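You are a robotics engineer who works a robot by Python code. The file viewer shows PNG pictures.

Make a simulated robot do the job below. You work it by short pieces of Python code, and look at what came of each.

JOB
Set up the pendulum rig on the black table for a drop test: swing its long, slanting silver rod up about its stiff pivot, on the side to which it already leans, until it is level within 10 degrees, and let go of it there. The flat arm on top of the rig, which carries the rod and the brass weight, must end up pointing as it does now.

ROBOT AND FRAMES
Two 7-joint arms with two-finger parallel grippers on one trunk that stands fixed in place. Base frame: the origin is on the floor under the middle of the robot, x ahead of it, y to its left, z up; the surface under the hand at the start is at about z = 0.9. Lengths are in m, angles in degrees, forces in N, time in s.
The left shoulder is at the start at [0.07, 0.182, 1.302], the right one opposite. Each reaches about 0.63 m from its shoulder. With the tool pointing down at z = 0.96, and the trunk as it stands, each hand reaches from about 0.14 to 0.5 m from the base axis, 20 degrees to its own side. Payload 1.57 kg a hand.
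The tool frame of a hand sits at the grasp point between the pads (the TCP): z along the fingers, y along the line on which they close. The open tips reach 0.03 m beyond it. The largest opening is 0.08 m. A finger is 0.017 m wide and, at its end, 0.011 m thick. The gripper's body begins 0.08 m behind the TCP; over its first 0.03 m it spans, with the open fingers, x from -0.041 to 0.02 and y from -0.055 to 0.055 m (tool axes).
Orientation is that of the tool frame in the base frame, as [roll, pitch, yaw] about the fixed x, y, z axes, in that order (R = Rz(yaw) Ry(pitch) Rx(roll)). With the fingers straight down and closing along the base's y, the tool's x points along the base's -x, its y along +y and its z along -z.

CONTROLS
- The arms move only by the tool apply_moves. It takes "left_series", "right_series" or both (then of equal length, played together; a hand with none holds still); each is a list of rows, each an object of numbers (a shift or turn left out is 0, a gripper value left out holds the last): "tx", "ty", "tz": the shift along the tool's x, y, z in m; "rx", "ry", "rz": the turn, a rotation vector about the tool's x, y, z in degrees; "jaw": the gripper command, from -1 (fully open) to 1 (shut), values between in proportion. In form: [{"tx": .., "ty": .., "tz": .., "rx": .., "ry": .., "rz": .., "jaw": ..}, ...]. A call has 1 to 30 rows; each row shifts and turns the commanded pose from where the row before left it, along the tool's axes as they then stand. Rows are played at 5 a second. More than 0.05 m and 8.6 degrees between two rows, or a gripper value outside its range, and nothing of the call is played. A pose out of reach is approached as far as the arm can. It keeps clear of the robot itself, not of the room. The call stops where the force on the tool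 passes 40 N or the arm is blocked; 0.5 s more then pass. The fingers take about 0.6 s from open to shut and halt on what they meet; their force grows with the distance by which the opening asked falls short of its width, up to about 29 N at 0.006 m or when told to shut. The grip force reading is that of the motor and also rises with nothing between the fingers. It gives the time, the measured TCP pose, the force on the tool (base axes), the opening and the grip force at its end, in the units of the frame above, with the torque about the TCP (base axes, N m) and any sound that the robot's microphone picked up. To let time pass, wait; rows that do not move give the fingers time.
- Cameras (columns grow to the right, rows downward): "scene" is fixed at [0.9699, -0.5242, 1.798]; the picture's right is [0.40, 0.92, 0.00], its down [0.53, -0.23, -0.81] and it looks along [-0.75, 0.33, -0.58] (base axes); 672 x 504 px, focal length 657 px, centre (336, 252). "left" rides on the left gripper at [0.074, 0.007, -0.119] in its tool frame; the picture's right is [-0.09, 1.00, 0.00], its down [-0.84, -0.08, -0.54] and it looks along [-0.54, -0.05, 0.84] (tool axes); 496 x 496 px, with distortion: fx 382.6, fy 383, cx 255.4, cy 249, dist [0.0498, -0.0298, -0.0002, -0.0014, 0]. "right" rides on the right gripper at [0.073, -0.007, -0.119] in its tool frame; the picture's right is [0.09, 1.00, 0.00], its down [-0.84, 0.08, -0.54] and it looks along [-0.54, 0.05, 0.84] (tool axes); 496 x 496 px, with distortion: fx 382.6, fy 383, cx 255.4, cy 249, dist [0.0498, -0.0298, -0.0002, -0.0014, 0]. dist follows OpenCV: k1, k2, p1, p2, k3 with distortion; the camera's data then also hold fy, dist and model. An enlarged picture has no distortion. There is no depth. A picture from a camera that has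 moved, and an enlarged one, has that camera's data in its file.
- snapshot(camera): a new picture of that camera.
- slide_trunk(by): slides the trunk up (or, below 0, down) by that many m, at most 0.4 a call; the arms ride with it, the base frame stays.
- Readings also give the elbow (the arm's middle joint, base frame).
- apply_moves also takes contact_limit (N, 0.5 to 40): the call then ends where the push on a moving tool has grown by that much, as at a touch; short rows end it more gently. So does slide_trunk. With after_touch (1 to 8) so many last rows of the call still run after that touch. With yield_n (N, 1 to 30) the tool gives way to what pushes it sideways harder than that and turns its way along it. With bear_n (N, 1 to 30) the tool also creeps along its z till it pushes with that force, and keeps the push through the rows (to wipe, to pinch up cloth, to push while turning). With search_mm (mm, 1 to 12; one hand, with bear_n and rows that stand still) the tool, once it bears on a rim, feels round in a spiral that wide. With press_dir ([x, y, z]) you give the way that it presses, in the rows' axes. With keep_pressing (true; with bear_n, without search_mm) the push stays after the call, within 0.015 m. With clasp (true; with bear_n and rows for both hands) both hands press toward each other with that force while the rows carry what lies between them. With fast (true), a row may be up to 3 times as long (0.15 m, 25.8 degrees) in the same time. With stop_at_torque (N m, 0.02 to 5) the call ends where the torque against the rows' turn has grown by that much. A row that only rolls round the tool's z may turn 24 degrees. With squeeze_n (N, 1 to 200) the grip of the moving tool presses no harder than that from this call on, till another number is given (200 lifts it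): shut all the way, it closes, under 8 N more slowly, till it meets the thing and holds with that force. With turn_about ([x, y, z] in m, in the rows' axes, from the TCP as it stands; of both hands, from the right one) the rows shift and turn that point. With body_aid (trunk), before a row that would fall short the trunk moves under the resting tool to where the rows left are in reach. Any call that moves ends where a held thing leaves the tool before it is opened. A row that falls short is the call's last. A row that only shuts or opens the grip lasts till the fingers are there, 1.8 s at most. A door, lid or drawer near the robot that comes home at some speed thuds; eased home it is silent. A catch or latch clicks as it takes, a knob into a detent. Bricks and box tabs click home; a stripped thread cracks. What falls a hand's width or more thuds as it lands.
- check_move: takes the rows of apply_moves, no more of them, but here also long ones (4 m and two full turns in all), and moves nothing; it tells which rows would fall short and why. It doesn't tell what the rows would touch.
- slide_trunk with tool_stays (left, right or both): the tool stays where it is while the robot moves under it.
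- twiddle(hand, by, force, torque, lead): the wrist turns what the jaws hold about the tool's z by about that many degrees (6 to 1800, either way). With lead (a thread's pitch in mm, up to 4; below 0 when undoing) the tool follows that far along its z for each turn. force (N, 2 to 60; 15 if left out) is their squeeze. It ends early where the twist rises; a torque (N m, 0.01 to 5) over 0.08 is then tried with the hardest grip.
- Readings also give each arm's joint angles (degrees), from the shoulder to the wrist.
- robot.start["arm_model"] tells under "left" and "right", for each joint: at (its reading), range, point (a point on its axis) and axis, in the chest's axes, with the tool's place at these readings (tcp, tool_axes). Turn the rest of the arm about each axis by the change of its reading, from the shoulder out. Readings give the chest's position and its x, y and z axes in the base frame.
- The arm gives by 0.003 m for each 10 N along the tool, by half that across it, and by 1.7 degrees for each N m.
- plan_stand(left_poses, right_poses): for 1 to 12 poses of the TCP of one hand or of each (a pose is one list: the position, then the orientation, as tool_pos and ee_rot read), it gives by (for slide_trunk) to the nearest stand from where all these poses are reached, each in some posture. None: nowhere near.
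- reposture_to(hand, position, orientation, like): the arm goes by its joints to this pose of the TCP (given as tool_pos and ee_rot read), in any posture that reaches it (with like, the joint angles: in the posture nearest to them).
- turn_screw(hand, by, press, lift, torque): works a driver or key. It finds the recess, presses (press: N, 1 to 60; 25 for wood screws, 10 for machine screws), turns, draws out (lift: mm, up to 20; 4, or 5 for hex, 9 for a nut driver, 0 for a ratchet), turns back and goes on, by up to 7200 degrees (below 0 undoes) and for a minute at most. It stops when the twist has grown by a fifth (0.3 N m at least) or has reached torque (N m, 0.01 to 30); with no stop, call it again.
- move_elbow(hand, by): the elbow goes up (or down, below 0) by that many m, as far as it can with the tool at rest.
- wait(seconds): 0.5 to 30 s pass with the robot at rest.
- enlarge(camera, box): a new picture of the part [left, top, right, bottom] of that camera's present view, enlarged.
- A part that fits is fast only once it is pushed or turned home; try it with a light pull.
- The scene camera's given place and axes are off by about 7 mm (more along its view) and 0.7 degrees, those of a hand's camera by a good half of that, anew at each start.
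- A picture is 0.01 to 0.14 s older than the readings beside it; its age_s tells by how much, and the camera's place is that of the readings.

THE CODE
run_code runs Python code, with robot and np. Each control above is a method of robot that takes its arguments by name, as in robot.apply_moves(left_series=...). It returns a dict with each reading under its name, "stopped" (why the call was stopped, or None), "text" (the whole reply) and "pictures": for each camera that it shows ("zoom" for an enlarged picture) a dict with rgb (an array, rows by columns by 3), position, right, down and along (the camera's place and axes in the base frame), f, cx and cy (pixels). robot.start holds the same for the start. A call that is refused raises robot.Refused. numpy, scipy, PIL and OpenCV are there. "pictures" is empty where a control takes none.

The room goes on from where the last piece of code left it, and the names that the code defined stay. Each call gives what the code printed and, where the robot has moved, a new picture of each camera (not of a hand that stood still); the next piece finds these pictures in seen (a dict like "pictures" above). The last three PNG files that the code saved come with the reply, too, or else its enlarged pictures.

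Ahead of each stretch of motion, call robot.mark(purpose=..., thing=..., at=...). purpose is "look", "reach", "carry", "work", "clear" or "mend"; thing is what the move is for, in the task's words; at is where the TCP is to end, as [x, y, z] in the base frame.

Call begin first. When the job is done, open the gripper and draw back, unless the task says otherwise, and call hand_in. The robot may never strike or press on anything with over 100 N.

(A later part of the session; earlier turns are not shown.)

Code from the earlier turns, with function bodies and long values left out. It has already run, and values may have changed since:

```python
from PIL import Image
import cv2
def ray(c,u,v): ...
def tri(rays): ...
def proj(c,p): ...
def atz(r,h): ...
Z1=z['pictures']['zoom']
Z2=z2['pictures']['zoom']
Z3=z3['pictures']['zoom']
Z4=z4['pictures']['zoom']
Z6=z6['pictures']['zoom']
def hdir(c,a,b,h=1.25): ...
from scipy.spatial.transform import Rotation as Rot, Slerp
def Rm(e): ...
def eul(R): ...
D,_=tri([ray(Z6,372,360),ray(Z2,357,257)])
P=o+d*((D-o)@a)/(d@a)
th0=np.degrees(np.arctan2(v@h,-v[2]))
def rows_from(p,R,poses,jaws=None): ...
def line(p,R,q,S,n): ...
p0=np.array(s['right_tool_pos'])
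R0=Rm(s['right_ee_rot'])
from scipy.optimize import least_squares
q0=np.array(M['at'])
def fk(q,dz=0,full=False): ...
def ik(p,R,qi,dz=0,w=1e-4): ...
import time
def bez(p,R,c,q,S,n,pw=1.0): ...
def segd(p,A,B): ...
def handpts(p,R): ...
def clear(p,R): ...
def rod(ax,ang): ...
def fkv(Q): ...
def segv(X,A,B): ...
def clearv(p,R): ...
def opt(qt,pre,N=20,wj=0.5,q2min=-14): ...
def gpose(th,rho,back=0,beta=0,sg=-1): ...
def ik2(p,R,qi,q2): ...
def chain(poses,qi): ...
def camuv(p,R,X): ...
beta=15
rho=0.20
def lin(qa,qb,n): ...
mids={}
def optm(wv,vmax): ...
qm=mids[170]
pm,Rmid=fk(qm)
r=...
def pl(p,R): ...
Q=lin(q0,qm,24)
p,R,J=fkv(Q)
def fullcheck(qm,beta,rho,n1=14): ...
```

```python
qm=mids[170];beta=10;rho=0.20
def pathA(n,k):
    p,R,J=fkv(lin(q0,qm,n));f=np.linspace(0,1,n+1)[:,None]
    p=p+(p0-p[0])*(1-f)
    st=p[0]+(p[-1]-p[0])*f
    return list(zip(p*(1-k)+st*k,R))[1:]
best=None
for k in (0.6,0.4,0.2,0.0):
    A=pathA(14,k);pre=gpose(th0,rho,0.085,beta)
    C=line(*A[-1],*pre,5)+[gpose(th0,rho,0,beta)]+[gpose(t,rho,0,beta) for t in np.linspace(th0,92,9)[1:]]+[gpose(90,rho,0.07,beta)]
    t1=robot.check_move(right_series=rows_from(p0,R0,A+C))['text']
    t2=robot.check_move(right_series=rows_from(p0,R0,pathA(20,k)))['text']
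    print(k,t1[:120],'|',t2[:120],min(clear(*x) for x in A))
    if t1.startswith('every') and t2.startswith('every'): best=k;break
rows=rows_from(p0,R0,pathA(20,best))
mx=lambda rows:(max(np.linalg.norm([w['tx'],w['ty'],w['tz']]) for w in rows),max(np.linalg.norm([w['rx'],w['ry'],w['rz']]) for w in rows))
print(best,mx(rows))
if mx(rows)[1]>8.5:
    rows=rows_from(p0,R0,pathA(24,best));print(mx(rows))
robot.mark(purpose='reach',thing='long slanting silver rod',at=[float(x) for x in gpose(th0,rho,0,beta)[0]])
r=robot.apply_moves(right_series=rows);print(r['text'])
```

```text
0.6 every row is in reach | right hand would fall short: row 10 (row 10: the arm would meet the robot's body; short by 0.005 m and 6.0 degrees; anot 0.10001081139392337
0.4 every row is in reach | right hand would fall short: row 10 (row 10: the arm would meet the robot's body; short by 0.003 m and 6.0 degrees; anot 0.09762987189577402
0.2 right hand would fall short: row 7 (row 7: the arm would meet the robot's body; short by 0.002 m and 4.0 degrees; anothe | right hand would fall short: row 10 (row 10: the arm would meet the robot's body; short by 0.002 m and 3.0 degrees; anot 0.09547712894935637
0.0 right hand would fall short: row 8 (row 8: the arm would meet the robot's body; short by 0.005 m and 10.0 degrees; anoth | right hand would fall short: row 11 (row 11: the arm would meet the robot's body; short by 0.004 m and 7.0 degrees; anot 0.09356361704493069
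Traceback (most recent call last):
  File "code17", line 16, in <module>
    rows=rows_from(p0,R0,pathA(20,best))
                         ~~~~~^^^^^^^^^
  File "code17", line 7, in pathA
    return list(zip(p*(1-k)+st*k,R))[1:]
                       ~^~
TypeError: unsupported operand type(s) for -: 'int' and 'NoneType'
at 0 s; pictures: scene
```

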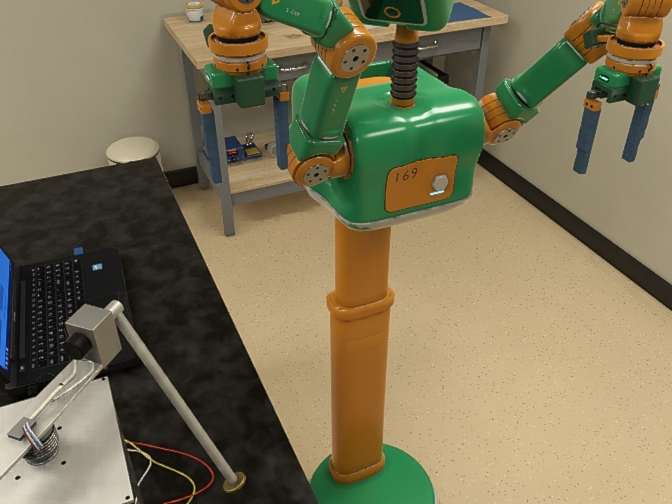

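```python
def pathB(n,k,dp,dr,qm=qm):
    p,R,J=fkv(lin(q0,qm,n));f=np.linspace(0,1,n+1)[:,None]
    p=p+(p0-p[0])*(1-f);st=p[0]+(p[-1]-p[0])*f;b=np.sin(np.pi*f)
    p=p*(1-k)+st*k+b*np.array(dp)
    R=Rot.from_rotvec(b*np.array(dr,float),degrees=True).as_matrix()@R
    return list(zip(p,R))[1:]
for dp,dr in [((0.03,0,0),(0,0,0)),((-0.03,0,0),(0,0,0)),((0,-0.03,0),(0,0,0)),((0,0.03,0),(0,0,0)),((0,0,0.03),(0,0,0)),((0,0,-0.03),(0,0,0)),
              ((0,0,0),(10,0,0)),((0,0,0),(-10,0,0)),((0,0,0),(0,10,0)),((0,0,0),(0,-10,0)),((0,0,0),(0,0,15)),((0,0,0),(0,0,-15))]:
    A=pathB(22,0.5,dp,dr)
    print(dp,dr,round(min(clear(*x) for x in A),3),robot.check_move(right_series=rows_from(p0,R0,A))['text'][:150])
```

```text
(0.03, 0, 0) (0, 0, 0) 0.096 right hand would fall short: row 13 (row 13: the arm would meet the robot's body; short by 0.004 m and 7.0 degrees; another posture of the arm reaches
(-0.03, 0, 0) (0, 0, 0) 0.1 right hand would fall short: row 10, 13, 14, 15, 16, 17, 18, 19, 20, 21, 22 (row 10: the arm would meet the robot's body; short by 0.004 m and 5.0 deg
(0, -0.03, 0) (0, 0, 0) 0.088 every row is in reach
(0, 0.03, 0) (0, 0, 0) 0.105 right hand would fall short: row 13, 14, 15, 16, 17, 18, 19, 20, 21, 22 (row 13: the arm would meet the robot's body; short by 0.006 m and 8.0 degrees
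(0, 0, 0.03) (0, 0, 0) 0.101 right hand would fall short: row 18 (row 18: the arm would meet the robot's body; short by 0.012 m and 8.0 degrees; another posture of the arm reaches
(0, 0, -0.03) (0, 0, 0) 0.095 right hand would fall short: row 10 (row 10: the arm would meet the robot's body; short by 0.005 m and 5.0 degrees; another posture of the arm reaches
(0, 0, 0) (10, 0, 0) 0.095 right hand would fall short: row 13, 18 (row 13: the arm would meet the robot's body; short by 0.002 m and 3.0 degrees; another posture of the arm rea
(0, 0, 0) (-10, 0, 0) 0.101 right hand would fall short: row 8, 12, 13, 14, 15, 16, 17, 18, 19, 20, 21, 22 (row 8: the arm would meet the robot's body; short by 0.006 m and 6.0 d
(0, 0, 0) (0, 10, 0) 0.098 right hand would fall short: row 12, 19 (row 12: the arm would meet the robot's body; short by 0.004 m and 6.0 degrees; another posture of the arm rea
(0, 0, 0) (0, -10, 0) 0.099 every row is in reach
(0, 0, 0) (0, 0, 15) 0.099 right hand would fall short: row 9, 14, 15, 16, 17, 18, 19, 20, 21, 22 (row 9: the arm would meet the robot's body; short by 0.005 m and 5.0 degrees; 
(0, 0, 0) (0, 0, -15) 0.098 every row is in reach
at 0 s; pictures: scene
```

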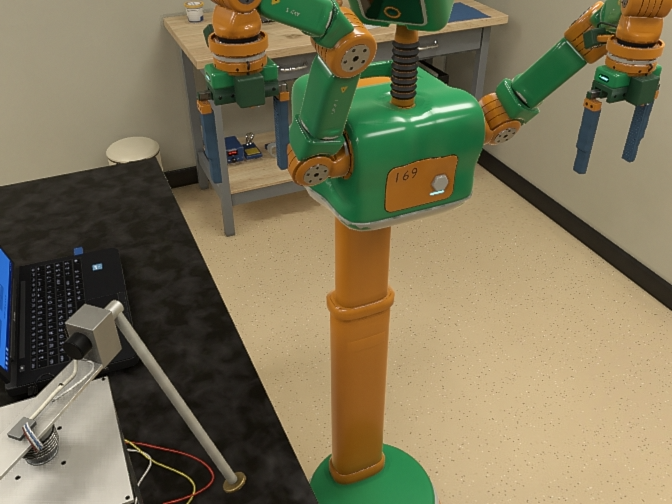

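```python
pre=gpose(th0,rho,0.085,beta)
for qq in (mids[170],np.array([22,12,-14,116,78,102,82.])):
  for dp,dr in [((0,-0.02,0),(0,-8,-10)),((0,-0.03,0),(0,-10,-5)),((0,-0.015,0),(0,-12,-12))]:
    out=[robot.check_move(right_series=rows_from(p0,R0,pathB(n,0.5,dp,dr,qq)))['text'][:60] for n in (18,21,25)]
    A=pathB(14,0.5,dp,dr,qq)
    C=line(*A[-1],*pre,5)+[gpose(th0,rho,0,beta)]+[gpose(t,rho,0,beta) for t in np.linspace(th0,92,9)[1:]]+[gpose(90,rho,0.07,beta)]
    print(dp,dr,round(min(clear(*x) for x in A),3),out,robot.check_move(right_series=rows_from(p0,R0,A+C))['text'][:100],np.round(mx(rows_from(p0,R0,pathB(21,0.5,dp,dr,qq))),3),A[-1][0],camuv(*A[-1],P))
```

```text
Traceback (most recent call last):
  File "code19", line 8, in <module>
    print(dp,dr,round(min(clear(*x) for x in A),3),out,robot.check_move(right_series=rows_from(p0,R0,A+C))['text'][:100],np.round(mx(rows_from(p0,R0,pathB(21,0.5,dp,dr,qq))),3),A[-1][0],camuv(*A[-1],P))
                                                                                                                                  ^^
NameError: name 'mx' is not defined
at 0 s; pictures: scene
```

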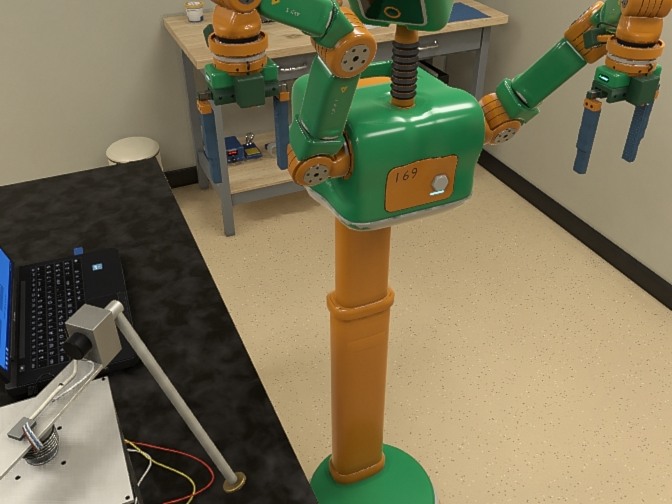

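```python
mx=lambda rows:(max(np.linalg.norm([w['tx'],w['ty'],w['tz']]) for w in rows),max(np.linalg.norm([w['rx'],w['ry'],w['rz']]) for w in rows))
for qq in (mids[170],np.array([22,12,-14,116,78,102,82.])):
  for dp,dr in [((0,-0.02,0),(0,-8,-10)),((0,-0.03,0),(0,-10,-5)),((0,-0.015,0),(0,-12,-12))]:
    out=[robot.check_move(right_series=rows_from(p0,R0,pathB(n,0.5,dp,dr,qq)))['text'][:60] for n in (18,21,25)]
    A=pathB(14,0.5,dp,dr,qq)
    C=line(*A[-1],*pre,5)+[gpose(th0,rho,0,beta)]+[gpose(t,rho,0,beta) for t in np.linspace(th0,92,9)[1:]]+[gpose(90,rho,0.07,beta)]
    print(dp,dr,round(min(clear(*x) for x in A),3),out,robot.check_move(right_series=rows_from(p0,R0,A+C))['text'][:100],np.round(mx(rows_from(p0,R0,pathB(21,0.5,dp,dr,qq))),3),A[-1][0],camuv(*A[-1],P))
```

```text
(0, -0.02, 0) (0, -8, -10) 0.094 ['every row is in reach', 'right hand would fall short: row 14 (row 14: the arm would m', 'every row is in reach'] every row is in reach [ 0.018 12.051] [ 0.2898 -0.3389  1.2706] [204.5166 171.7957]
(0, -0.03, 0) (0, -10, -5) 0.09 ['every row is in reach', 'right hand would fall short: row 13 (row 13: the arm would m', 'every row is in reach'] every row is in reach [ 0.018 11.782] [ 0.2898 -0.3389  1.2706] [204.5166 171.7957]
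(0, -0.015, 0) (0, -12, -12) 0.096 ['right hand would fall short: row 12 (row 12: the arm would m', 'right hand would fall short: row 14 (row 14: the arm would m', 'right hand would fall short: row 16 (row 16: the arm would m'] right hand would fall short: row 9 (row 9: the arm would meet the robot's body; short by 0.003 m and [ 0.017 12.686] [ 0.2898 -0.3389  1.2706] [204.5166 171.7957]
(0, -0.02, 0) (0, -8, -10) 0.083 ['right hand would fall short: row 15 (row 15: the arm would m', 'right hand would fall short: row 18 (row 18: the arm would m', 'every row is in reach'] right hand would fall short: row 12 (row 12: the arm would meet the robot's body; short by 0.012 m a [ 0.018 12.154] [ 0.2906 -0.3636  1.2885] [227.6437 210.4058]
(0, -0.03, 0) (0, -10, -5) 0.081 ['right hand would fall short: row 15 (row 15: the arm would m', 'every row is in reach', 'right hand would fall short: row 21 (row 21: the arm would m'] right hand would fall short: row 12 (row 12: the arm would meet the robot's body; short by 0.013 m a [ 0.018 11.898] [ 0.2906 -0.3636  1.2885] [227.6437 210.4058]
(0, -0.015, 0) (0, -12, -12) 0.084 ['right hand would fall short: row 15 (row 15: the arm would m', 'right hand would fall short: row 18 (row 18: the arm would m', 'every row is in reach'] every row is in reach [ 0.017 12.791] [ 0.2906 -0.3636  1.2885] [227.6437 210.4058]
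at 0 s; pictures: scene
```

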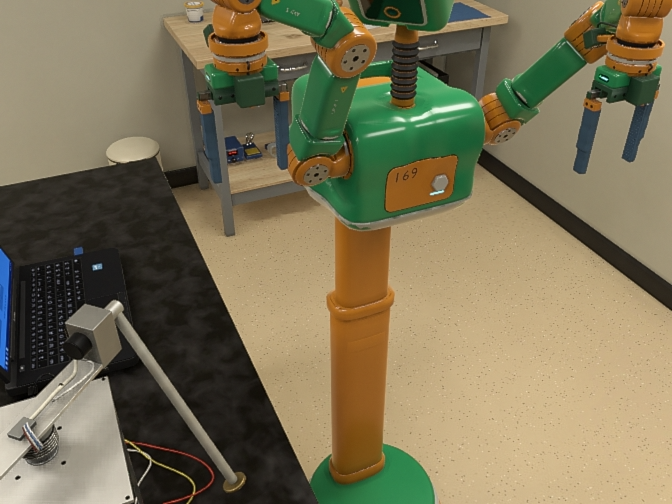

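```python
def resample(poses,dmax=0.035,amax=8.0):
    p=np.array([x[0] for x in poses]);R=Rot.from_matrix([x[1] for x in poses])
    ds=np.maximum(np.linalg.norm(np.diff(p,axis=0),axis=1)/dmax,np.degrees((R[:-1].inv()*R[1:]).magnitude())/amax)
    S=np.r_[0,np.cumsum(ds)];n=int(np.ceil(S[-1]));t=np.linspace(0,S[-1],n+1)[1:];t[-1]=S[-1]
    Rs=Slerp(S,R)(t).as_matrix();ps=np.array([np.interp(t,S,p[:,i]) for i in range(3)]).T
    return list(zip(ps,Rs))
def pathC(k,kr,dp,dr,qq):
    n=60;p,R,J=fkv(lin(q0,qq,n));f=np.linspace(0,1,n+1)[:,None]
    p=p+(p0-p[0])*(1-f);st=p[0]+(p[-1]-p[0])*f;b=np.sin(np.pi*f)
    p=p*(1-k)+st*k+b*np.array(dp)
    Rr=Rot.from_matrix(R);G=Slerp([0,1],Rot.from_matrix([R0,R[-1]]))(f[:,0])
    Rr=Rot.from_rotvec(b*np.array(dr,float),degrees=True)*Rot.from_rotvec((G*Rr.inv()).as_rotvec()*kr)*Rr
    R=Rr.as_matrix();R[0]=R0
    return resample(list(zip(p,R)))
rng=np.random.default_rng(1);good=[];t0=time.time()
for it in range(120):
    qq=[mids[170],mids[110],(mids[170]+mids[110])/2][it%3]
    prm=(rng.uniform(0.4,1),rng.uniform(0,0.8),(rng.uniform(-0.01,0.03),rng.uniform(-0.05,0),rng.uniform(-0.02,0.02)),rng.uniform([-5,-12,-15],[10,3,3]),qq)
    A=pathC(*prm)
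    cl=min(clear(*x) for x in A)
    if cl<0.08 or len(A)>30: continue
    t=robot.check_move(right_series=rows_from(p0,R0,A))['text']
    if t.startswith('every'):
        L=np.linalg.norm(np.diff([p0]+[x[0] for x in A],axis=0),axis=1).sum()
        good.append((len(A),L,cl,it%3,prm))
    if time.time()-t0>70: break
good.sort(key=lambda g:(g[0],g[1]))
print(it,len(good))
for g in good[:12]: print(g[0],round(g[1],3),round(g[2],3),g[3],np.round(g[4][:2],2),np.round(g[4][2],3),np.round(g[4][3]))
```

```text
119 2
17 0.201 0.091 1 [0.57 0.25] [ 0.003 -0.021  0.019] [ 7. -0. -1.]
19 0.195 0.086 2 [0.52 0.25] [ 0.029 -0.024  0.017] [  7. -10. -11.]
at 0 s; pictures: scene
```

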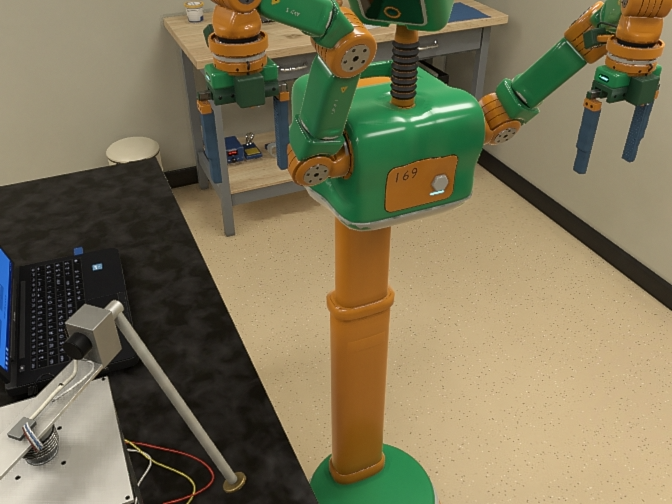

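```python
A=pathC(*good[0][4]);pre=gpose(th0,rho,0.085,beta)
C=line(*A[-1],*pre,4)+[gpose(th0,rho,0,beta)]+[gpose(t,rho,0,beta) for t in np.linspace(th0,92,8)[1:]]+[gpose(90,rho,0.07,beta)]
t=robot.check_move(right_series=rows_from(p0,R0,A+C))['text'];print(t)
rows=rows_from(p0,R0,A);print(mx(rows))
if t.startswith('every'):
    robot.mark(purpose='reach',thing='long slanting silver rod',at=[float(x) for x in gpose(th0,rho,0,beta)[0]])
    r=robot.apply_moves(right_series=rows);print(r['text']);print(A[-1][0],eul(A[-1][1]))
```

```text
right hand would fall short: row 11 (row 11: the arm would meet the robot's body; short by 0.005 m and 4.0 degrees; another posture of the arm reaches the last pose; with body_aid the robot looks for a place from which the rows are in reach)
(np.float64(0.020697034781218072), np.float64(7.909588459586113))
at 0 s; pictures: scene
```

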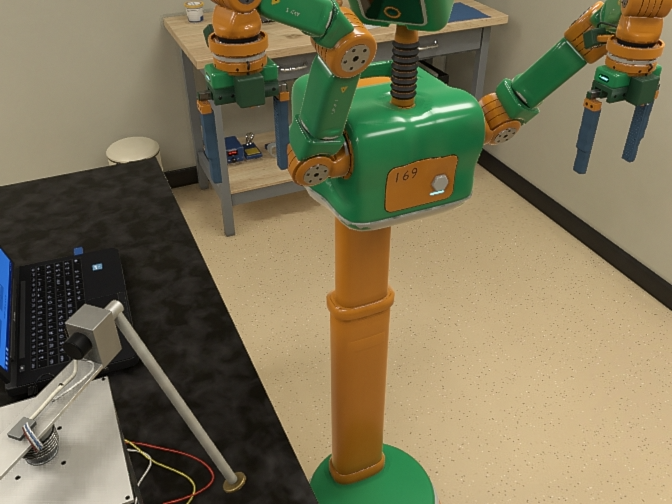

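```python
def dense(k,kr,dp,dr,qq):
    n=60;p,R,J=fkv(lin(q0,qq,n));f=np.linspace(0,1,n+1)[:,None]
    p=p+(p0-p[0])*(1-f);st=p[0]+(p[-1]-p[0])*f;b=np.sin(np.pi*f)
    p=p*(1-k)+st*k+b*np.array(dp)
    Rr=Rot.from_matrix(R);G=Slerp([0,1],Rot.from_matrix([R0,R[-1]]))(f[:,0])
    Rr=Rot.from_rotvec(b*np.array(dr,float),degrees=True)*Rot.from_rotvec((G*Rr.inv()).as_rotvec()*kr)*Rr
    R=Rr.as_matrix();R[0]=R0
    return list(zip(p,R))
rng=np.random.default_rng(2);good=[];t0=time.time()
for it in range(400):
    qq=[mids[170],mids[110],(mids[170]+mids[110])/2][it%3]
    prm=(rng.uniform(0.0,0.7),rng.uniform(-0.3,0.25),(rng.uniform(-0.01,0.04),rng.uniform(-0.05,0),rng.uniform(-0.01,0.04)),rng.uniform([-3,-10,-12],[15,5,5]),qq)
    Dn=dense(*prm);A=resample(Dn)
    cl=min(clear(*x) for x in A)
    if cl<0.08 or len(A)>25: continue
    ok=0
    for am in (8.2,7.6,7.1,6.6):
        A=resample(Dn,amax=am)
        if len(A)>30: break
        if robot.check_move(right_series=rows_from(p0,R0,A))['text'].startswith('every'): ok+=1
        else: break
    if ok:
        L=np.linalg.norm(np.diff([p0]+[x[0] for x in A],axis=0),axis=1).sum()
        good.append((ok,len(resample(Dn)),L,cl,it%3,prm))
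    if time.time()-t0>90: break
good.sort(key=lambda g:(-g[0],g[1],g[2]))
print(it,len(good))
for g in good[:12]: print(g[0],g[1],round(g[2],3),round(g[3],3),g[4],np.round(g[5][:2],2),np.round(g[5][2],3),np.round(g[5][3]))
```

```text
213 24
2 17 0.24 0.081 2 [0.17 0.2 ] [ 0.02  -0.028  0.009] [ 5. -3.  4.]
2 18 0.302 0.083 1 [0.02 0.18] [-0.004 -0.039  0.018] [-2.  1. -1.]
2 19 0.235 0.087 2 [ 0.47 -0.06] [ 0.003 -0.047  0.027] [1. 1. 4.]
2 19 0.243 0.081 1 [0.28 0.22] [ 0.005 -0.03   0.016] [13.  1. -8.]
2 21 0.213 0.089 1 [0.45 0.03] [ 0.008 -0.024  0.015] [ 9. -2. -7.]
2 21 0.249 0.093 1 [ 0.24 -0.17] [-0.006 -0.02  -0.   ] [-2.  5.  3.]
2 21 0.25 0.095 0 [ 0.03 -0.06] [-0.008 -0.004  0.039] [ 8. -5. -8.]
2 22 0.26 0.088 2 [ 0.16 -0.17] [ 0.003 -0.035  0.02 ] [ 6. -9. -5.]
2 23 0.236 0.089 1 [ 0.37 -0.13] [ 0.009 -0.037  0.022] [ 5. -8. -8.]
1 16 0.287 0.084 0 [0.01 0.2 ] [ 0.002 -0.041  0.019] [ 1. -2.  4.]
1 17 0.245 0.093 0 [0.06 0.21] [ 0.003 -0.016  0.033] [-1. -3. -1.]
1 17 0.284 0.084 2 [0.01 0.16] [-0.005 -0.027  0.014] [ 8. -2.  4.]
at 0 s; pictures: scene
```

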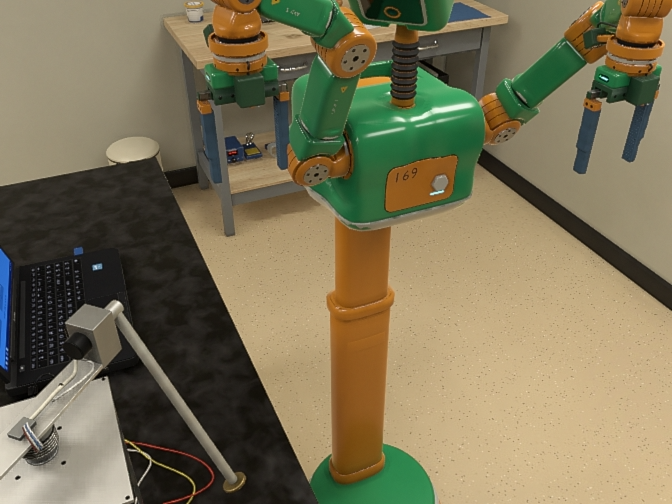

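```python
pre=gpose(th0,rho,0.085,beta)
for gi in (2,4,0,3,5):
    A=resample(dense(*good[gi][5]),amax=8.2);n=30-len(A)
    C=line(*A[-1],*pre,2)+[gpose(th0,rho,0,beta)]+[gpose(t,rho,0,beta) for t in np.linspace(th0,92,n-3)[1:]]+[gpose(90,rho,0.07,beta)]
    t=robot.check_move(right_series=rows_from(p0,R0,A+C))['text'];print(gi,t)
    if t.startswith('every'): break
rows=rows_from(p0,R0,A);print(mx(rows))
if t.startswith('every'):
    robot.mark(purpose='reach',thing='long slanting silver rod',at=[float(x) for x in gpose(th0,rho,0,beta)[0]])
    r=robot.apply_moves(right_series=rows);print(r['text']);print(A[-1][0],eul(A[-1][1]))
```

```text
2 every row is in reach
(np.float64(0.02116702235344132), np.float64(8.176468630561796))
t: 5.7
left_tool_pos: [0.3362, 0.1818, 1.3659]
left_ee_rot: [-179.9, -0.1, 180.0]
left_wrist_force: [-0.4, -0.8, 0.0]
left_ft_torque: [0.01, 0.0, -0.02]
left_gripper_width: 0.08
left_gripper_force: 0.0
left_joint angles: [151.2, 27.1, -120.7, 64.1, -43.1, 115.3, -147.1]
left_elbow: [0.1778, 0.2592, 1.4756]
right_tool_pos: [0.2874, -0.3317, 1.2639]
right_ee_rot: [-81.7, -45.0, 169.2]
right_wrist_force: [-0.1, -0.2, 1.5]
right_ft_torque: [-0.01, 0.01, 0.0]
right_gripper_width: 0.0802
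right_gripper_force: 0.0
right_joint angles: [17.8, -7.5, -11.4, 121.0, 70.1, 94.4, 83.8]
right_elbow: [0.1591, -0.1509, 1.1037]
right joints allow a turn about the tool's z of: [90.0, -20.0]
trunk travel left (down, up): [-0.94, 0.0]
chest position: [0.003, -0.0001, 1.3016]
chest axes: [[1.0, 0.0, -0.002], [0.0, 1.0, -0.0003], [0.002, 0.0003, 1.0]]
[ 0.288  -0.3334  1.2602] [-79.0538 -45.8154 168.3096]
at 6 s; pictures: scene, right
```

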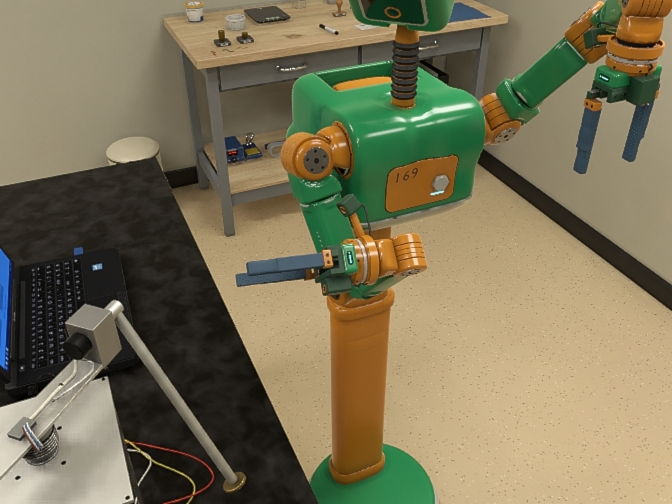

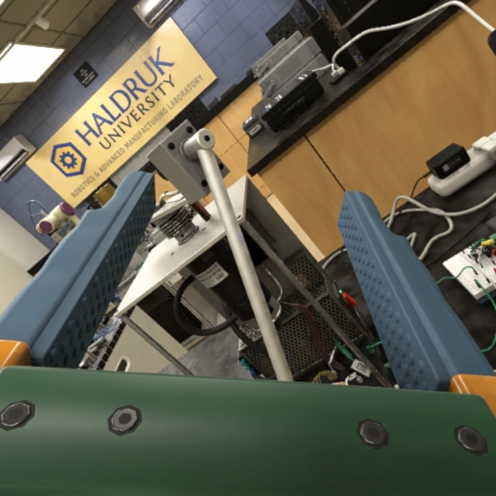

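```python
rM=r;cM=seen['right'];scM=seen['scene']
z7=robot.enlarge(camera='right',box=[140,105,250,215]);Z7=z7['pictures']['zoom']
z8=robot.enlarge(camera='right',box=[100,130,380,410]);Z8=z8['pictures']['zoom']
z9=robot.enlarge(camera='scene',box=[220,230,332,314]);Z9=z9['pictures']['zoom']
print(proj(Z7,P),proj(Z8,P),proj(Z8,(P+D)/2),proj(Z8,P*0.2+D*0.8))
print({k:v for k,v in cM.items() if k!='rgb'})
```

```text
[257.1418 183.5888] [171.1147  28.3627] [283.3883 320.9293] [345.804  483.5744]
{'position': array([ 0.25  , -0.2041,  1.3081]), 'right': array([-0.7746,  0.0029, -0.6325]), 'down': array([ 0.573 ,  0.4265, -0.6999]), 'along': array([ 0.2677, -0.9045, -0.3319]), 'f': 382.6, 'cx': 255.4, 'cy': 249.0, 'fy': 383.0, 'dist': array([ 0.0498, -0.0298, -0.0002, -0.0014,  0.    ]), 'model': 'radial', 'age_s': 0.029}
at 6 s; pictures: 443_zoom.png, 444_zoom.png, 445_zoom.png
```

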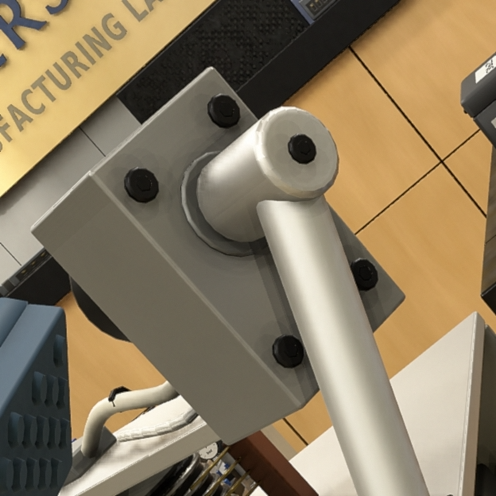

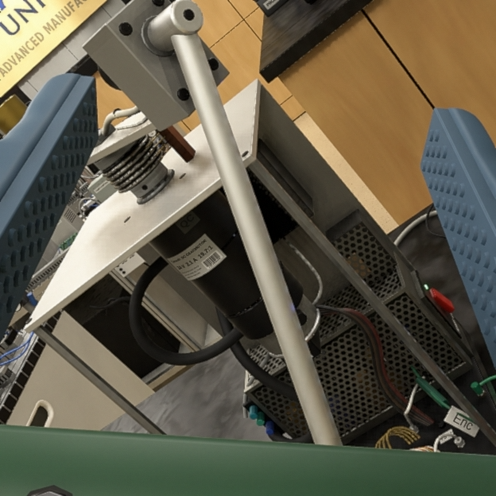

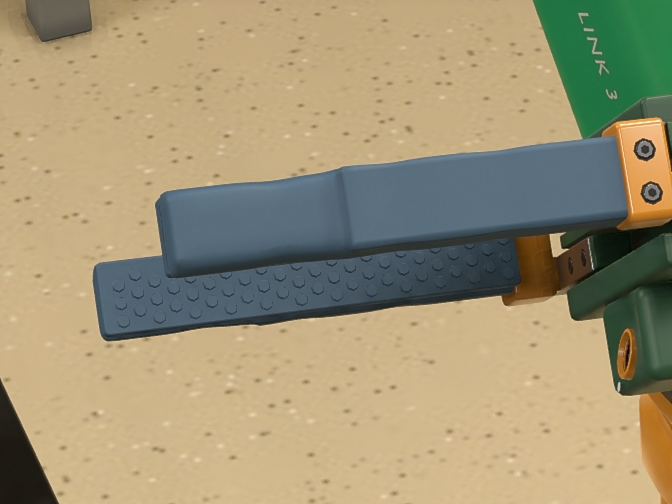

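```python
for nme,(u3,u7) in dict(topF_h=((418,131),(91,172)),topF_mh=((286,97),(212,67)),topB_h=((325,230),(31,231)),botF_h=((470,320),(303,405))).items():
    print(nme,tri([ray(Z3,*u3),ray(Z7,*u7)]))
pM=np.array(rM['right_tool_pos']);RM=Rm(rM['right_ee_rot'])
for sy in(-1,1):
    for sx in (-1,1):
        print(sy,sx,proj(Z9,pM+RM@np.array([sx*0.0085,sy*0.0401,0.03])),proj(Z9,pM+RM@np.array([sx*0.0085,sy*0.051,0.03])),proj(cM,pM+RM@np.array([sx*0.0085,sy*0.0401,0.03])))
# rod edges: subpixel centre line in each view
def show(c,name,pts_,sc_=1):
    im=c['rgb'].copy()
    for p in pts_:
        uv=proj(c,p);cv2.circle(im,(int(round(uv[0])),int(round(uv[1]))),3,(255,0,0),1)
    Image.fromarray(im).save(name)
```

```text
topF_h (array([ 0.347 , -0.5305,  1.3127]), [np.float64(0.0009295300188933593), np.float64(0.0009295300188933484)])
topF_mh (array([ 0.3223, -0.5563,  1.3124]), [np.float64(0.0009628178372505175), np.float64(0.0009628178372502393)])
topB_h (array([ 0.3717, -0.5539,  1.3123]), [np.float64(0.0012531646261935913), np.float64(0.0012531646261937748)])
botF_h (array([ 0.347 , -0.5301,  1.2548]), [np.float64(0.0013642345388618807), np.float64(0.0013642345388617985)])
-1 -1 [167.6146 281.0994] [176.4976 272.8712] [158.9229 216.2874]
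-1 1 [156.7071 202.4237] [165.4276 193.2498] [156.9506 179.8406]
1 -1 [108.386 335.963] [101.0828 342.7279] [339.4994 230.7081]
1 1 [ 98.5444 263.6097] [ 91.3707 271.1563] [347.997  196.0829]
at 6 s; pictures: none, as the robot has not moved
```

```python
from scipy.ndimage import map_coordinates, gaussian_filter
def rod_edges(c,A,B,fr,rad=0.007,win=0.5):
    g=gaussian_filter(c['rgb'].astype(float).mean(2),0.8);out=[]
    for f in fr:
        X=A+(B-A)*f;uv=proj(c,X);d=proj(c,A+(B-A)*(f+0.01))-uv;d/=np.linalg.norm(d);n=np.array([-d[1],d[0]])
        w=rad*c['f']/((X-c['position'])@c['along'])
        t=np.linspace(-2.2*w,2.2*w,221);pp=uv+t[:,None]*n
        if pp.min()<1 or pp[:,0].max()>g.shape[1]-2 or pp[:,1].max()>g.shape[0]-2: continue
        pr=np.mean([map_coordinates(g,[(pp+k*d)[:,1],(pp+k*d)[:,0]],order=1) for k in(-2,0,2)],0);gr=np.gradient(pr)
        i=np.argmax(np.where(t<0,gr,-9e9));j=np.argmin(np.where(t>0,gr,9e9))
        out.append((f,uv+n*(t[i]+t[j])/2,(t[j]-t[i])/w*rad,(t[i]+t[j])/2/w*rad))
    return out
E={}
for nme,c,fr in (('Z1',Z1,np.linspace(0.1,0.92,12)),('Z8',Z8,np.linspace(0.06,0.68,12)),('Z2',Z2,np.linspace(0.35,0.62,8))):
    E[nme]=(c,rod_edges(c,P,D,fr))
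    print(nme,[(round(e[0],2),round(e[2]*1000,1),round(e[3]*1000,1)) for e in E[nme][1]])
H,e=tri([ray(Z3,452,104),ray(Z7,298,152)]);print('hub end',H,e)
```

```text
Z1 [(np.float64(0.1), np.float64(14.0), np.float64(2.9)), (np.float64(0.17), np.float64(13.9), np.float64(2.6)), (np.float64(0.25), np.float64(13.9), np.float64(2.2)), (np.float64(0.32), np.float64(13.9), np.float64(1.8)), (np.float64(0.4), np.float64(13.9), np.float64(1.3)), (np.float64(0.47), np.float64(13.9), np.float64(0.9)), (np.float64(0.55), np.float64(13.9), np.float64(0.5)), (np.float64(0.62), np.float64(14.0), np.float64(0.1)), (np.float64(0.7), np.float64(13.9), np.float64(-0.2)), (np.float64(0.77), np.float64(14.0), np.float64(-0.6)), (np.float64(0.85), np.float64(14.0), np.float64(-1.0)), (np.float64(0.92), np.float64(14.0), np.float64(-1.4))]
Z8 [(np.float64(0.06), np.float64(12.7), np.float64(-4.0)), (np.float64(0.12), np.float64(7.4), np.float64(-0.9)), (np.float64(0.17), np.float64(15.8), np.float64(4.0)), (np.float64(0.23), np.float64(17.2), np.float64(-6.8)), (np.float64(0.29), np.float64(12.9), np.float64(-2.2)), (np.float64(0.34), np.float64(13.0), np.float64(-1.9)), (np.float64(0.4), np.float64(13.0), np.float64(-1.3)), (np.float64(0.45), np.float64(12.9), np.float64(-1.0)), (np.float64(0.51), np.float64(12.9), np.float64(-0.6)), (np.float64(0.57), np.float64(13.0), np.float64(-0.2)), (np.float64(0.62), np.float64(13.0), np.float64(0.3)), (np.float64(0.68), np.float64(13.0), np.float64(0.8))]
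Z2 [(np.float64(0.35), np.float64(14.7), np.float64(-5.4)), (np.float64(0.39), np.float64(23.4), np.float64(2.2)), (np.float64(0.43), np.float64(26.7), np.float64(-0.2)), (np.float64(0.47), np.float64(18.6), np.float64(5.4)), (np.float64(0.5), np.float64(14.8), np.float64(6.3)), (np.float64(0.54), np.float64(21.1), np.float64(-3.0)), (np.float64(0.58), np.float64(12.5), np.float64(-6.1)), (np.float64(0.62), np.float64(15.5), np.float64(4.8))]
hub end [ 0.3134 -0.5219  1.2917] [np.float64(0.0008761722454228856), np.float64(0.0008761722454229855)]
at 6 s; pictures: none, as the robot has not moved
```

```python
obs=[ray(Z1,*e[1]) for e in E['Z1'][1]]+[ray(Z8,*e[1]) for e in E['Z8'][1] if e[0]>0.28]
obs+=[ray(Z7,292.5,203),ray(Z7,387,496)]
obs2=[ray(Z2,0,338),ray(Z2,100,314),ray(Z2,350,259)]
def fitrod(obs,x0):
    def f(x):
        A=np.array([x[0],x[1],1.29]);B=np.array([x[2],x[3],1.03]);u=(B-A)/np.linalg.norm(B-A)
        return [((o-A)@np.cross(d,u))/np.linalg.norm(np.cross(d,u))*1000 for o,d in obs]
    r=least_squares(f,x0);x=r.x;A=np.array([x[0],x[1],1.29]);B=np.array([x[2],x[3],1.03]);u=(B-A)/np.linalg.norm(B-A)
    return A,B,np.degrees(np.arccos(-u[2])),np.degrees(np.arctan2(u[1],u[0])),np.abs(r.fun).max()
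print(fitrod(obs,[0.32,-0.53,0.41,-0.43]));print(fitrod(obs+obs2,[0.32,-0.53,0.41,-0.43]))
# flat arm heading from edges in the scene view
def edge_line(c,p1,p2,sign,n=25,w=5):
    g=gaussian_filter(c['rgb'].astype(float).mean(2),0.8);p1=np.array(p1,float);p2=np.array(p2,float);d=(p2-p1)/np.linalg.norm(p2-p1);nn=np.array([-d[1],d[0]]);out=[]
    for f in np.linspace(0,1,n):
        t=np.linspace(-w,w,101);pp=p1+(p2-p1)*f+t[:,None]*nn
        gr=np.gradient(map_coordinates(g,[pp[:,1],pp[:,0]],order=1));out.append(pp[np.argmax(sign*gr)])
    return np.array(out)
print('axis of flat arm',tri([ray(Z4,158,310),ray(Z8,152,186)]))
print('plate corner',tri([ray(Z4,406,25),ray(Z8,258,80)]),tri([ray(Z4,502,487),ray(Z8,26,329)]))
```

```text
(array([ 0.3199, -0.528 ,  1.29  ]), array([ 0.4092, -0.4348,  1.03  ]), np.float64(26.392385161727102), np.float64(46.22280466340665), np.float64(1.0462491699176648))
(array([ 0.3191, -0.5284,  1.29  ]), array([ 0.408 , -0.4351,  1.03  ]), np.float64(26.35658580683998), np.float64(46.36290660996466), np.float64(3.7184212953141063))
axis of flat arm (array([ 0.4316, -0.6338,  1.2168]), [np.float64(0.0019066656241860608), np.float64(0.0019066656241859738)])
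plate corner (array([ 0.3284, -0.5584,  1.2264]), [np.float64(0.02150468008836499), np.float64(0.02150468008836464)]) (array([ 0.5257, -0.5545,  1.213 ]), [np.float64(0.002136325285615233), np.float64(0.002136325285615199)])
at 6 s; pictures: none, as the robot has not moved
```

```python
P=np.array([0.3191,-0.5288,1.2917]);th0=26.4;psi=np.radians(136.25)
a=np.array([np.cos(psi),np.sin(psi),0]);h=np.array([np.sin(psi),-np.cos(psi),0])
D=gpose(th0,0.298)[0];C0=P-0.154*a
def cur(r): return np.array(r['right_tool_pos']),Rm(r['right_ee_rot'])
pc,Rc=cur(rM);qc=np.array(rM['right_joint angles'])
for rho in (0.20,0.24):
  for beta in (0,10,20,30):
    pre=gpose(th0,rho,0.06,beta)
    A=resample([(pc,Rc)]+line(pc,Rc,*pre,10))
    C=[gpose(th0,rho,0,beta)]+[gpose(t,rho,0,beta) for t in np.linspace(th0,93,17)[1:]]+[gpose(90,rho,0.035,beta),gpose(90,rho,0.07,beta)]
    ch=chain(A+C,qc)
    print(rho,beta,len(A),round(min(clear(*x) for x in A),3),robot.check_move(right_series=rows_from(pc,Rc,A+C))['text'][:170],ch[len(A)].round(0),ch[-3].round(0))
```

```text
0.2 0 7 0.051 every row is in reach [-21.  34.  12. 108. 127.  45. 116.] [ 30.  16.   6. 122. 149.  73. 115.]
0.2 10 6 0.051 every row is in reach [-11.  26.  12. 110. 133.  53.  98.] [ 41.   8.  12. 121. 151.  84. 100.]
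0.2 20 6 0.051 every row is in reach [ -1.  17.  13. 108. 131.  61.  86.] [ 53.   1.  18. 116. 147.  92.  89.]
0.2 30 5 0.051 every row is in reach [ 10.  10.  14. 103. 124.  68.  80.] [ 65.  -3.  23. 108. 140.  99.  81.]
0.24 0 7 0.051 every row is in reach [-15.  32.   3.  98. 116.  46. 126.] [ 36.   9.   1. 115. 140.  71. 117.]
0.24 10 6 0.051 every row is in reach [ -8.  24.   5. 100. 123.  53. 109.] [ 45.   3.   6. 113. 143.  81. 104.]
0.24 20 6 0.051 every row is in reach [  0.  16.   7.  98. 123.  60.  98.] [ 55.  -3.  13. 108. 141.  89.  95.]
0.24 30 6 0.051 every row is in reach [ 10.  10.   9.  93. 119.  67.  91.] [ 66.  -6.  19. 100. 137.  96.  89.]
at 6 s; pictures: scene
```

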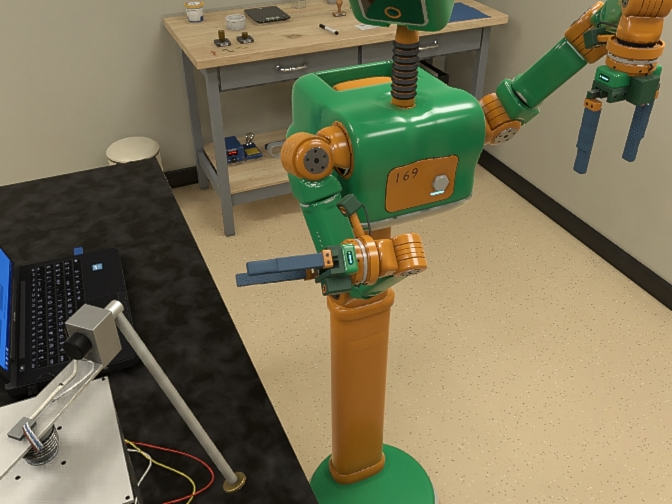

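```python
rho=0.22;beta=0
pre=gpose(th0,rho,0.06,beta);g=gpose(th0,rho,0,beta)
A=resample([(pc,Rc)]+bez(pc,Rc,pre[0]+0.05*a+np.array([0,0,0.02]),*pre,30),dmax=0.028,amax=7)
C=[g]+[gpose(t,rho,0,beta) for t in np.linspace(th0,93,15)[1:]]+[gpose(90,rho,0.035,beta),gpose(90,rho,0.07,beta)]
t=robot.check_move(right_series=rows_from(pc,Rc,A+C))['text'];print(len(A),t,[round(clear(*x),3) for x in A])
if t.startswith('every'):
    robot.mark(purpose='reach',thing='long slanting silver rod',at=[float(x) for x in g[0]])
    r=robot.apply_moves(right_series=rows_from(pc,Rc,A,[-0.3]*len(A)));print(r['text']);print(pre[0],eul(pre[1]))
```

```text
9 every row is in reach [np.float64(0.114), np.float64(0.114), np.float64(0.112), np.float64(0.098), np.float64(0.085), np.float64(0.073), np.float64(0.064), np.float64(0.056), np.float64(0.051)]
t: 8.2
left_tool_pos: [0.3365, 0.1813, 1.3644]
left_ee_rot: [-180.0, -0.1, 180.0]
left_wrist_force: [0.1, 0.4, -0.3]
left_ft_torque: [-0.04, 0.01, 0.01]
left_gripper_width: 0.08
left_gripper_force: 0.0
left_joint angles: [151.0, 27.1, -120.7, 64.1, -43.2, 115.1, -147.2]
left_elbow: [0.1791, 0.2649, 1.4762]
right_tool_pos: [0.3444, -0.4154, 1.0955]
right_ee_rot: [-90.1, -63.6, -133.6]
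right_wrist_force: [-0.3, 0.7, 0.4]
right_ft_torque: [-0.01, -0.01, -0.02]
right_gripper_width: 0.0519
right_gripper_force: 0.1
right_joint angles: [-31.1, 30.3, 5.0, 117.7, 115.0, 53.4, 122.0]
right_elbow: [-0.005, -0.2941, 1.1322]
right joints allow a turn about the tool's z of: [110.0, -320.0]
trunk travel left (down, up): [-0.94, 0.0]
chest position: [0.0014, -0.0004, 1.3033]
chest axes: [[1.0, 0.0, -0.0016], [0.0, 1.0, 0.0003], [0.0016, -0.0003, 1.0]]
[ 0.3434 -0.4166  1.0946] [ -90.    -63.6  -133.75]
at 8 s; pictures: scene, right
```

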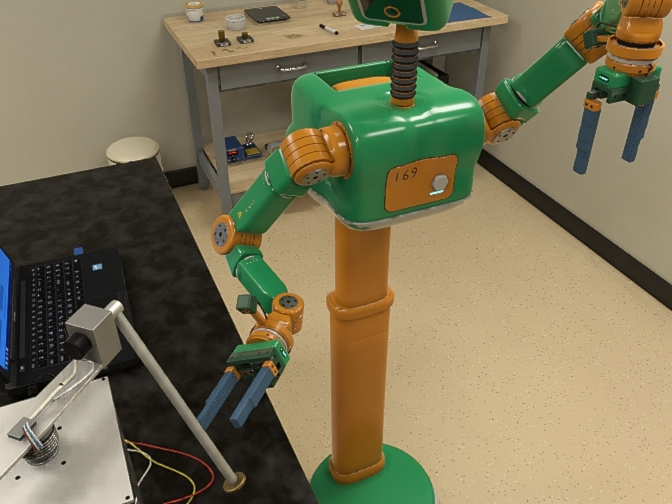

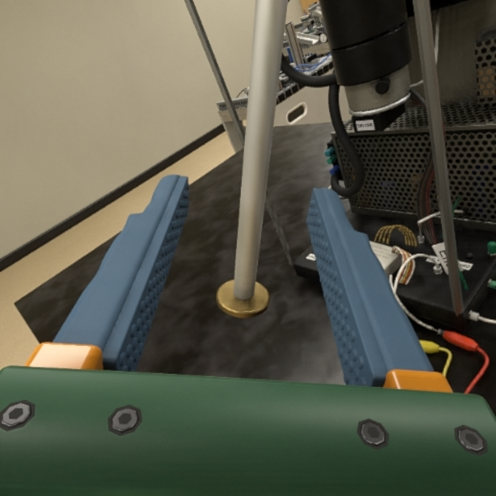

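```python
rP=r;cP=seen['right']
ed=rod_edges(cP,P,D,np.linspace(0.42,0.93,10))
print([(round(float(e[0]),2),round(float(e[2])*1000,1),round(float(e[3])*1000,1)) for e in ed])
print(proj(cP,D))
print(fitrod(obs+[ray(cP,*e[1]) for e in ed],[0.32,-0.53,0.41,-0.43]))
pc,Rc=cur(rP)
print('fingers mid',proj(cP,pc+Rc@np.array([0.0085,0.026,0.03])),proj(cP,pc+Rc@np.array([0.0085,-0.026,0.03])))
# reference for the flat arm's heading
ref=robot.enlarge(camera='scene',box=[0,290,266,490])['pictures']['zoom']
print(tri([ray(cP,243,297),ray(Z6,383,371)]))
```

```text
[(0.53, 13.3, 0.2), (0.59, 13.2, 0.3), (0.65, 23.7, -2.5), (0.7, 12.9, 1.4), (0.76, 12.7, 1.5), (0.82, 12.9, 1.3), (0.87, 12.9, 1.1), (0.93, 12.7, 1.2)]
[244.5578 297.7965]
(array([ 0.3195, -0.5283,  1.29  ]), array([ 0.4098, -0.4345,  1.03  ]), np.float64(26.589240946449067), np.float64(46.074874914223784), np.float64(2.9250740602147087))
fingers mid [316.0946 191.3554] [192.4335 180.0232]
(array([ 0.4125, -0.4329,  1.0247]), [np.float64(0.00029475032246996423), np.float64(0.0002947503224700138)])
at 8 s; pictures: 458_zoom.png
```

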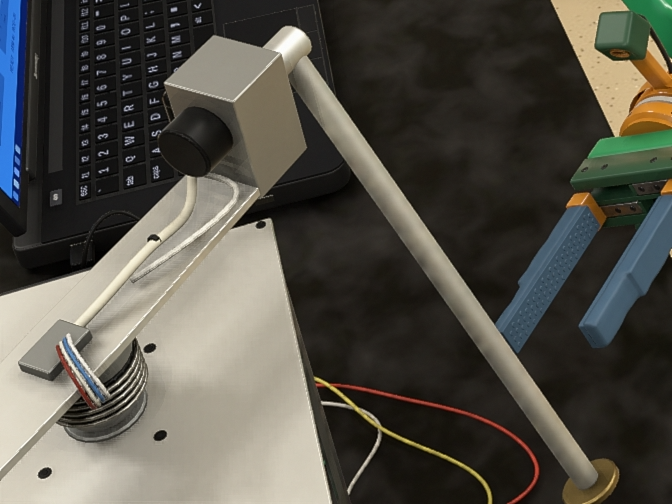

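```python
g=gpose(th0,rho,0,beta)
A=[(pc+(g[0]-pc)*f,g[1]) for f in (0.3,0.6,0.85,1.0)]
rows=rows_from(pc,Rc,A)+[dict(jaw=1.0)]
robot.mark(purpose='reach',thing='long slanting silver rod',at=[float(x) for x in g[0]])
r=robot.apply_moves(right_series=rows);print(r['text']);print(g[0],eul(g[1]))
rG=r
zz=robot.enlarge(camera='scene',box=[0,290,266,490])['pictures']['zoom']
```

```text
t: 10.7
left_tool_pos: [0.3367, 0.1816, 1.3671]
left_ee_rot: [-180.0, -0.1, 180.0]
left_wrist_force: [0.7, -0.7, 0.8]
left_ft_torque: [0.0, -0.01, 0.01]
left_gripper_width: 0.08
left_gripper_force: 0.0
left_joint angles: [151.1, 27.1, -120.7, 64.3, -43.2, 115.1, -147.1]
left_elbow: [0.1784, 0.2617, 1.4736]
right_tool_pos: [0.386, -0.4612, 1.0937]
right_ee_rot: [-90.3, -63.8, -133.5]
right_wrist_force: [0.4, -0.1, 0.7]
right_ft_torque: [-0.07, 0.02, -0.06]
right_gripper_width: 0.0123
right_gripper_force: 29.0
right_joint angles: [-19.5, 35.4, 6.6, 103.7, 121.3, 46.6, 122.5]
right_elbow: [0.0305, -0.3085, 1.1271]
right joints allow a turn about the tool's z of: [130.0, -330.0]
trunk travel left (down, up): [-0.94, 0.0]
chest position: [0.0021, -0.0017, 1.3021]
chest axes: [[1.0, -0.0001, -0.0019], [0.0001, 1.0, 0.0012], [0.0019, -0.0012, 1.0]]
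[ 0.3867 -0.4581  1.0946] [ -90.    -63.6  -133.75]
at 11 s; pictures: scene, right, 460_zoom.png
```

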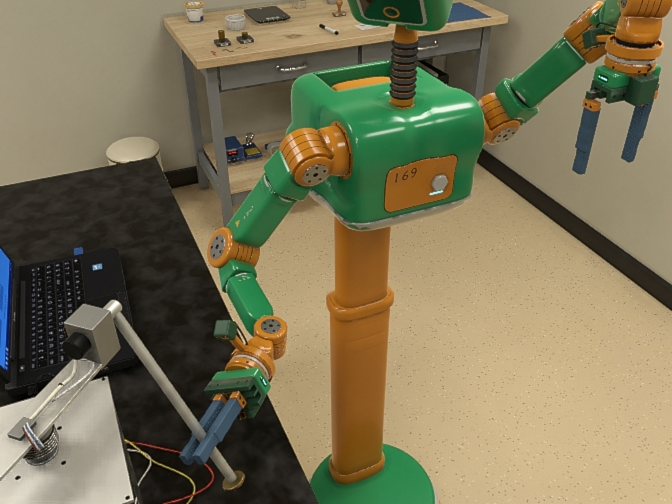

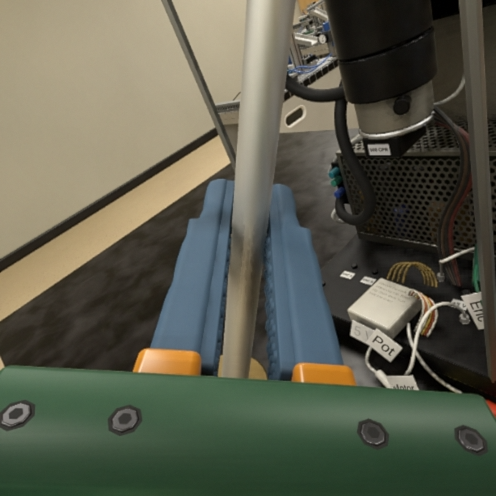

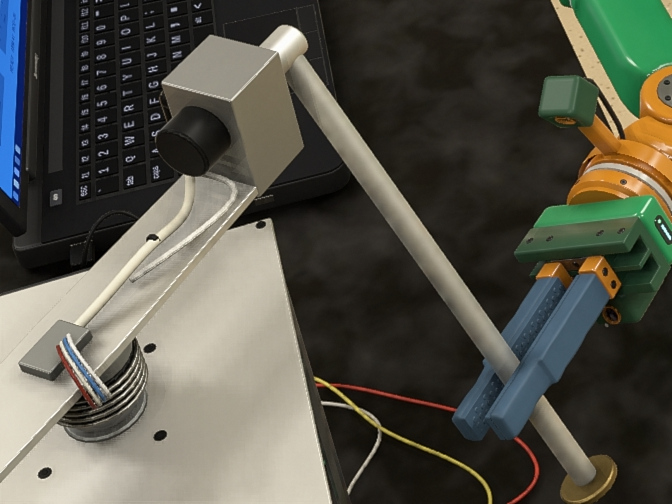

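```python
pc,Rc=cur(rG)
def block_uv(c):
    # where the block's top face lies, by template match against the start
    T=cv2.cvtColor(ref['rgb'][45:180,160:262],cv2.COLOR_RGB2GRAY);I=cv2.cvtColor(c['rgb'],cv2.COLOR_RGB2GRAY)
    m=cv2.matchTemplate(I[:260,:400],T,cv2.TM_CCOEFF_NORMED);_,v,_,loc=cv2.minMaxLoc(m)
    return np.array(loc)-[160,45],round(v,2)
X=np.array([0.3593,-0.5549,1.3125]);per=proj(ref,C0+Rot.from_euler('z',1,degrees=True).apply(X-C0))-proj(ref,X)
print('px per degree',per,block_uv(zz))
ths=[28,31,34.5,38,42,46,50,54,57.5,60]
A=[gpose(t,rho,-0.003) for t in ths]
full=A+[gpose(t,rho,-0.003) for t in np.linspace(60,92,9)[1:]]
t=robot.check_move(right_series=rows_from(pc,Rc,full))['text'];print(t)
if t.startswith('every'):
    robot.mark(purpose='work',thing='long slanting silver rod',at=[float(x) for x in gpose(90,rho,-0.003)[0]])
    r=robot.apply_moves(right_series=rows_from(pc,Rc,A));print(r['text']);print(A[-1][0],eul(A[-1][1]))
    zz=robot.enlarge(camera='scene',box=[0,290,266,490])['pictures']['zoom'];b=block_uv(zz);print(b,b[0]@per/(per@per))
```

```text
px per degree [-3.339  -1.1765] (array([-2, -1]), 0.98)
every row is in reach
t: 13.1
left_tool_pos: [0.3382, 0.1768, 1.366]
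left_ee_rot: [179.8, -0.2, 180.0]
left_wrist_force: [0.1, 0.2, 0.0]
left_ft_torque: [-0.02, 0.01, 0.0]
left_gripper_width: 0.08
left_gripper_force: 0.0
left_joint angles: [151.7, 28.5, -120.8, 65.1, -43.5, 115.3, -147.5]
left_elbow: [0.1727, 0.2698, 1.4749]
right_tool_pos: [0.4528, -0.3986, 1.174]
right_ee_rot: [-91.3, -30.8, -133.8]
right_wrist_force: [-1.9, -10.1, -16.2]
right_ft_torque: [-0.13, 0.56, -0.17]
right_gripper_width: 0.0132
right_gripper_force: 28.6
right_joint angles: [5.4, 23.4, -0.1, 114.7, 135.1, 60.0, 116.0]
right_elbow: [0.1128, -0.2696, 1.1033]
right joints allow a turn about the tool's z of: [90.0, -340.0]
trunk travel left (down, up): [-0.94, 0.0]
chest position: [0.0068, -0.0117, 1.3023]
chest axes: [[1.0, 0.0001, -0.0049], [-0.0001, 1.0, 0.0082], [0.0049, -0.0082, 1.0]]
[ 0.453  -0.3932  1.1817] [ -90.    -30.   -133.75]
(array([27, 10]), 0.9) -8.131865938888007
at 13 s; pictures: scene, right, left, 464_zoom.png
```

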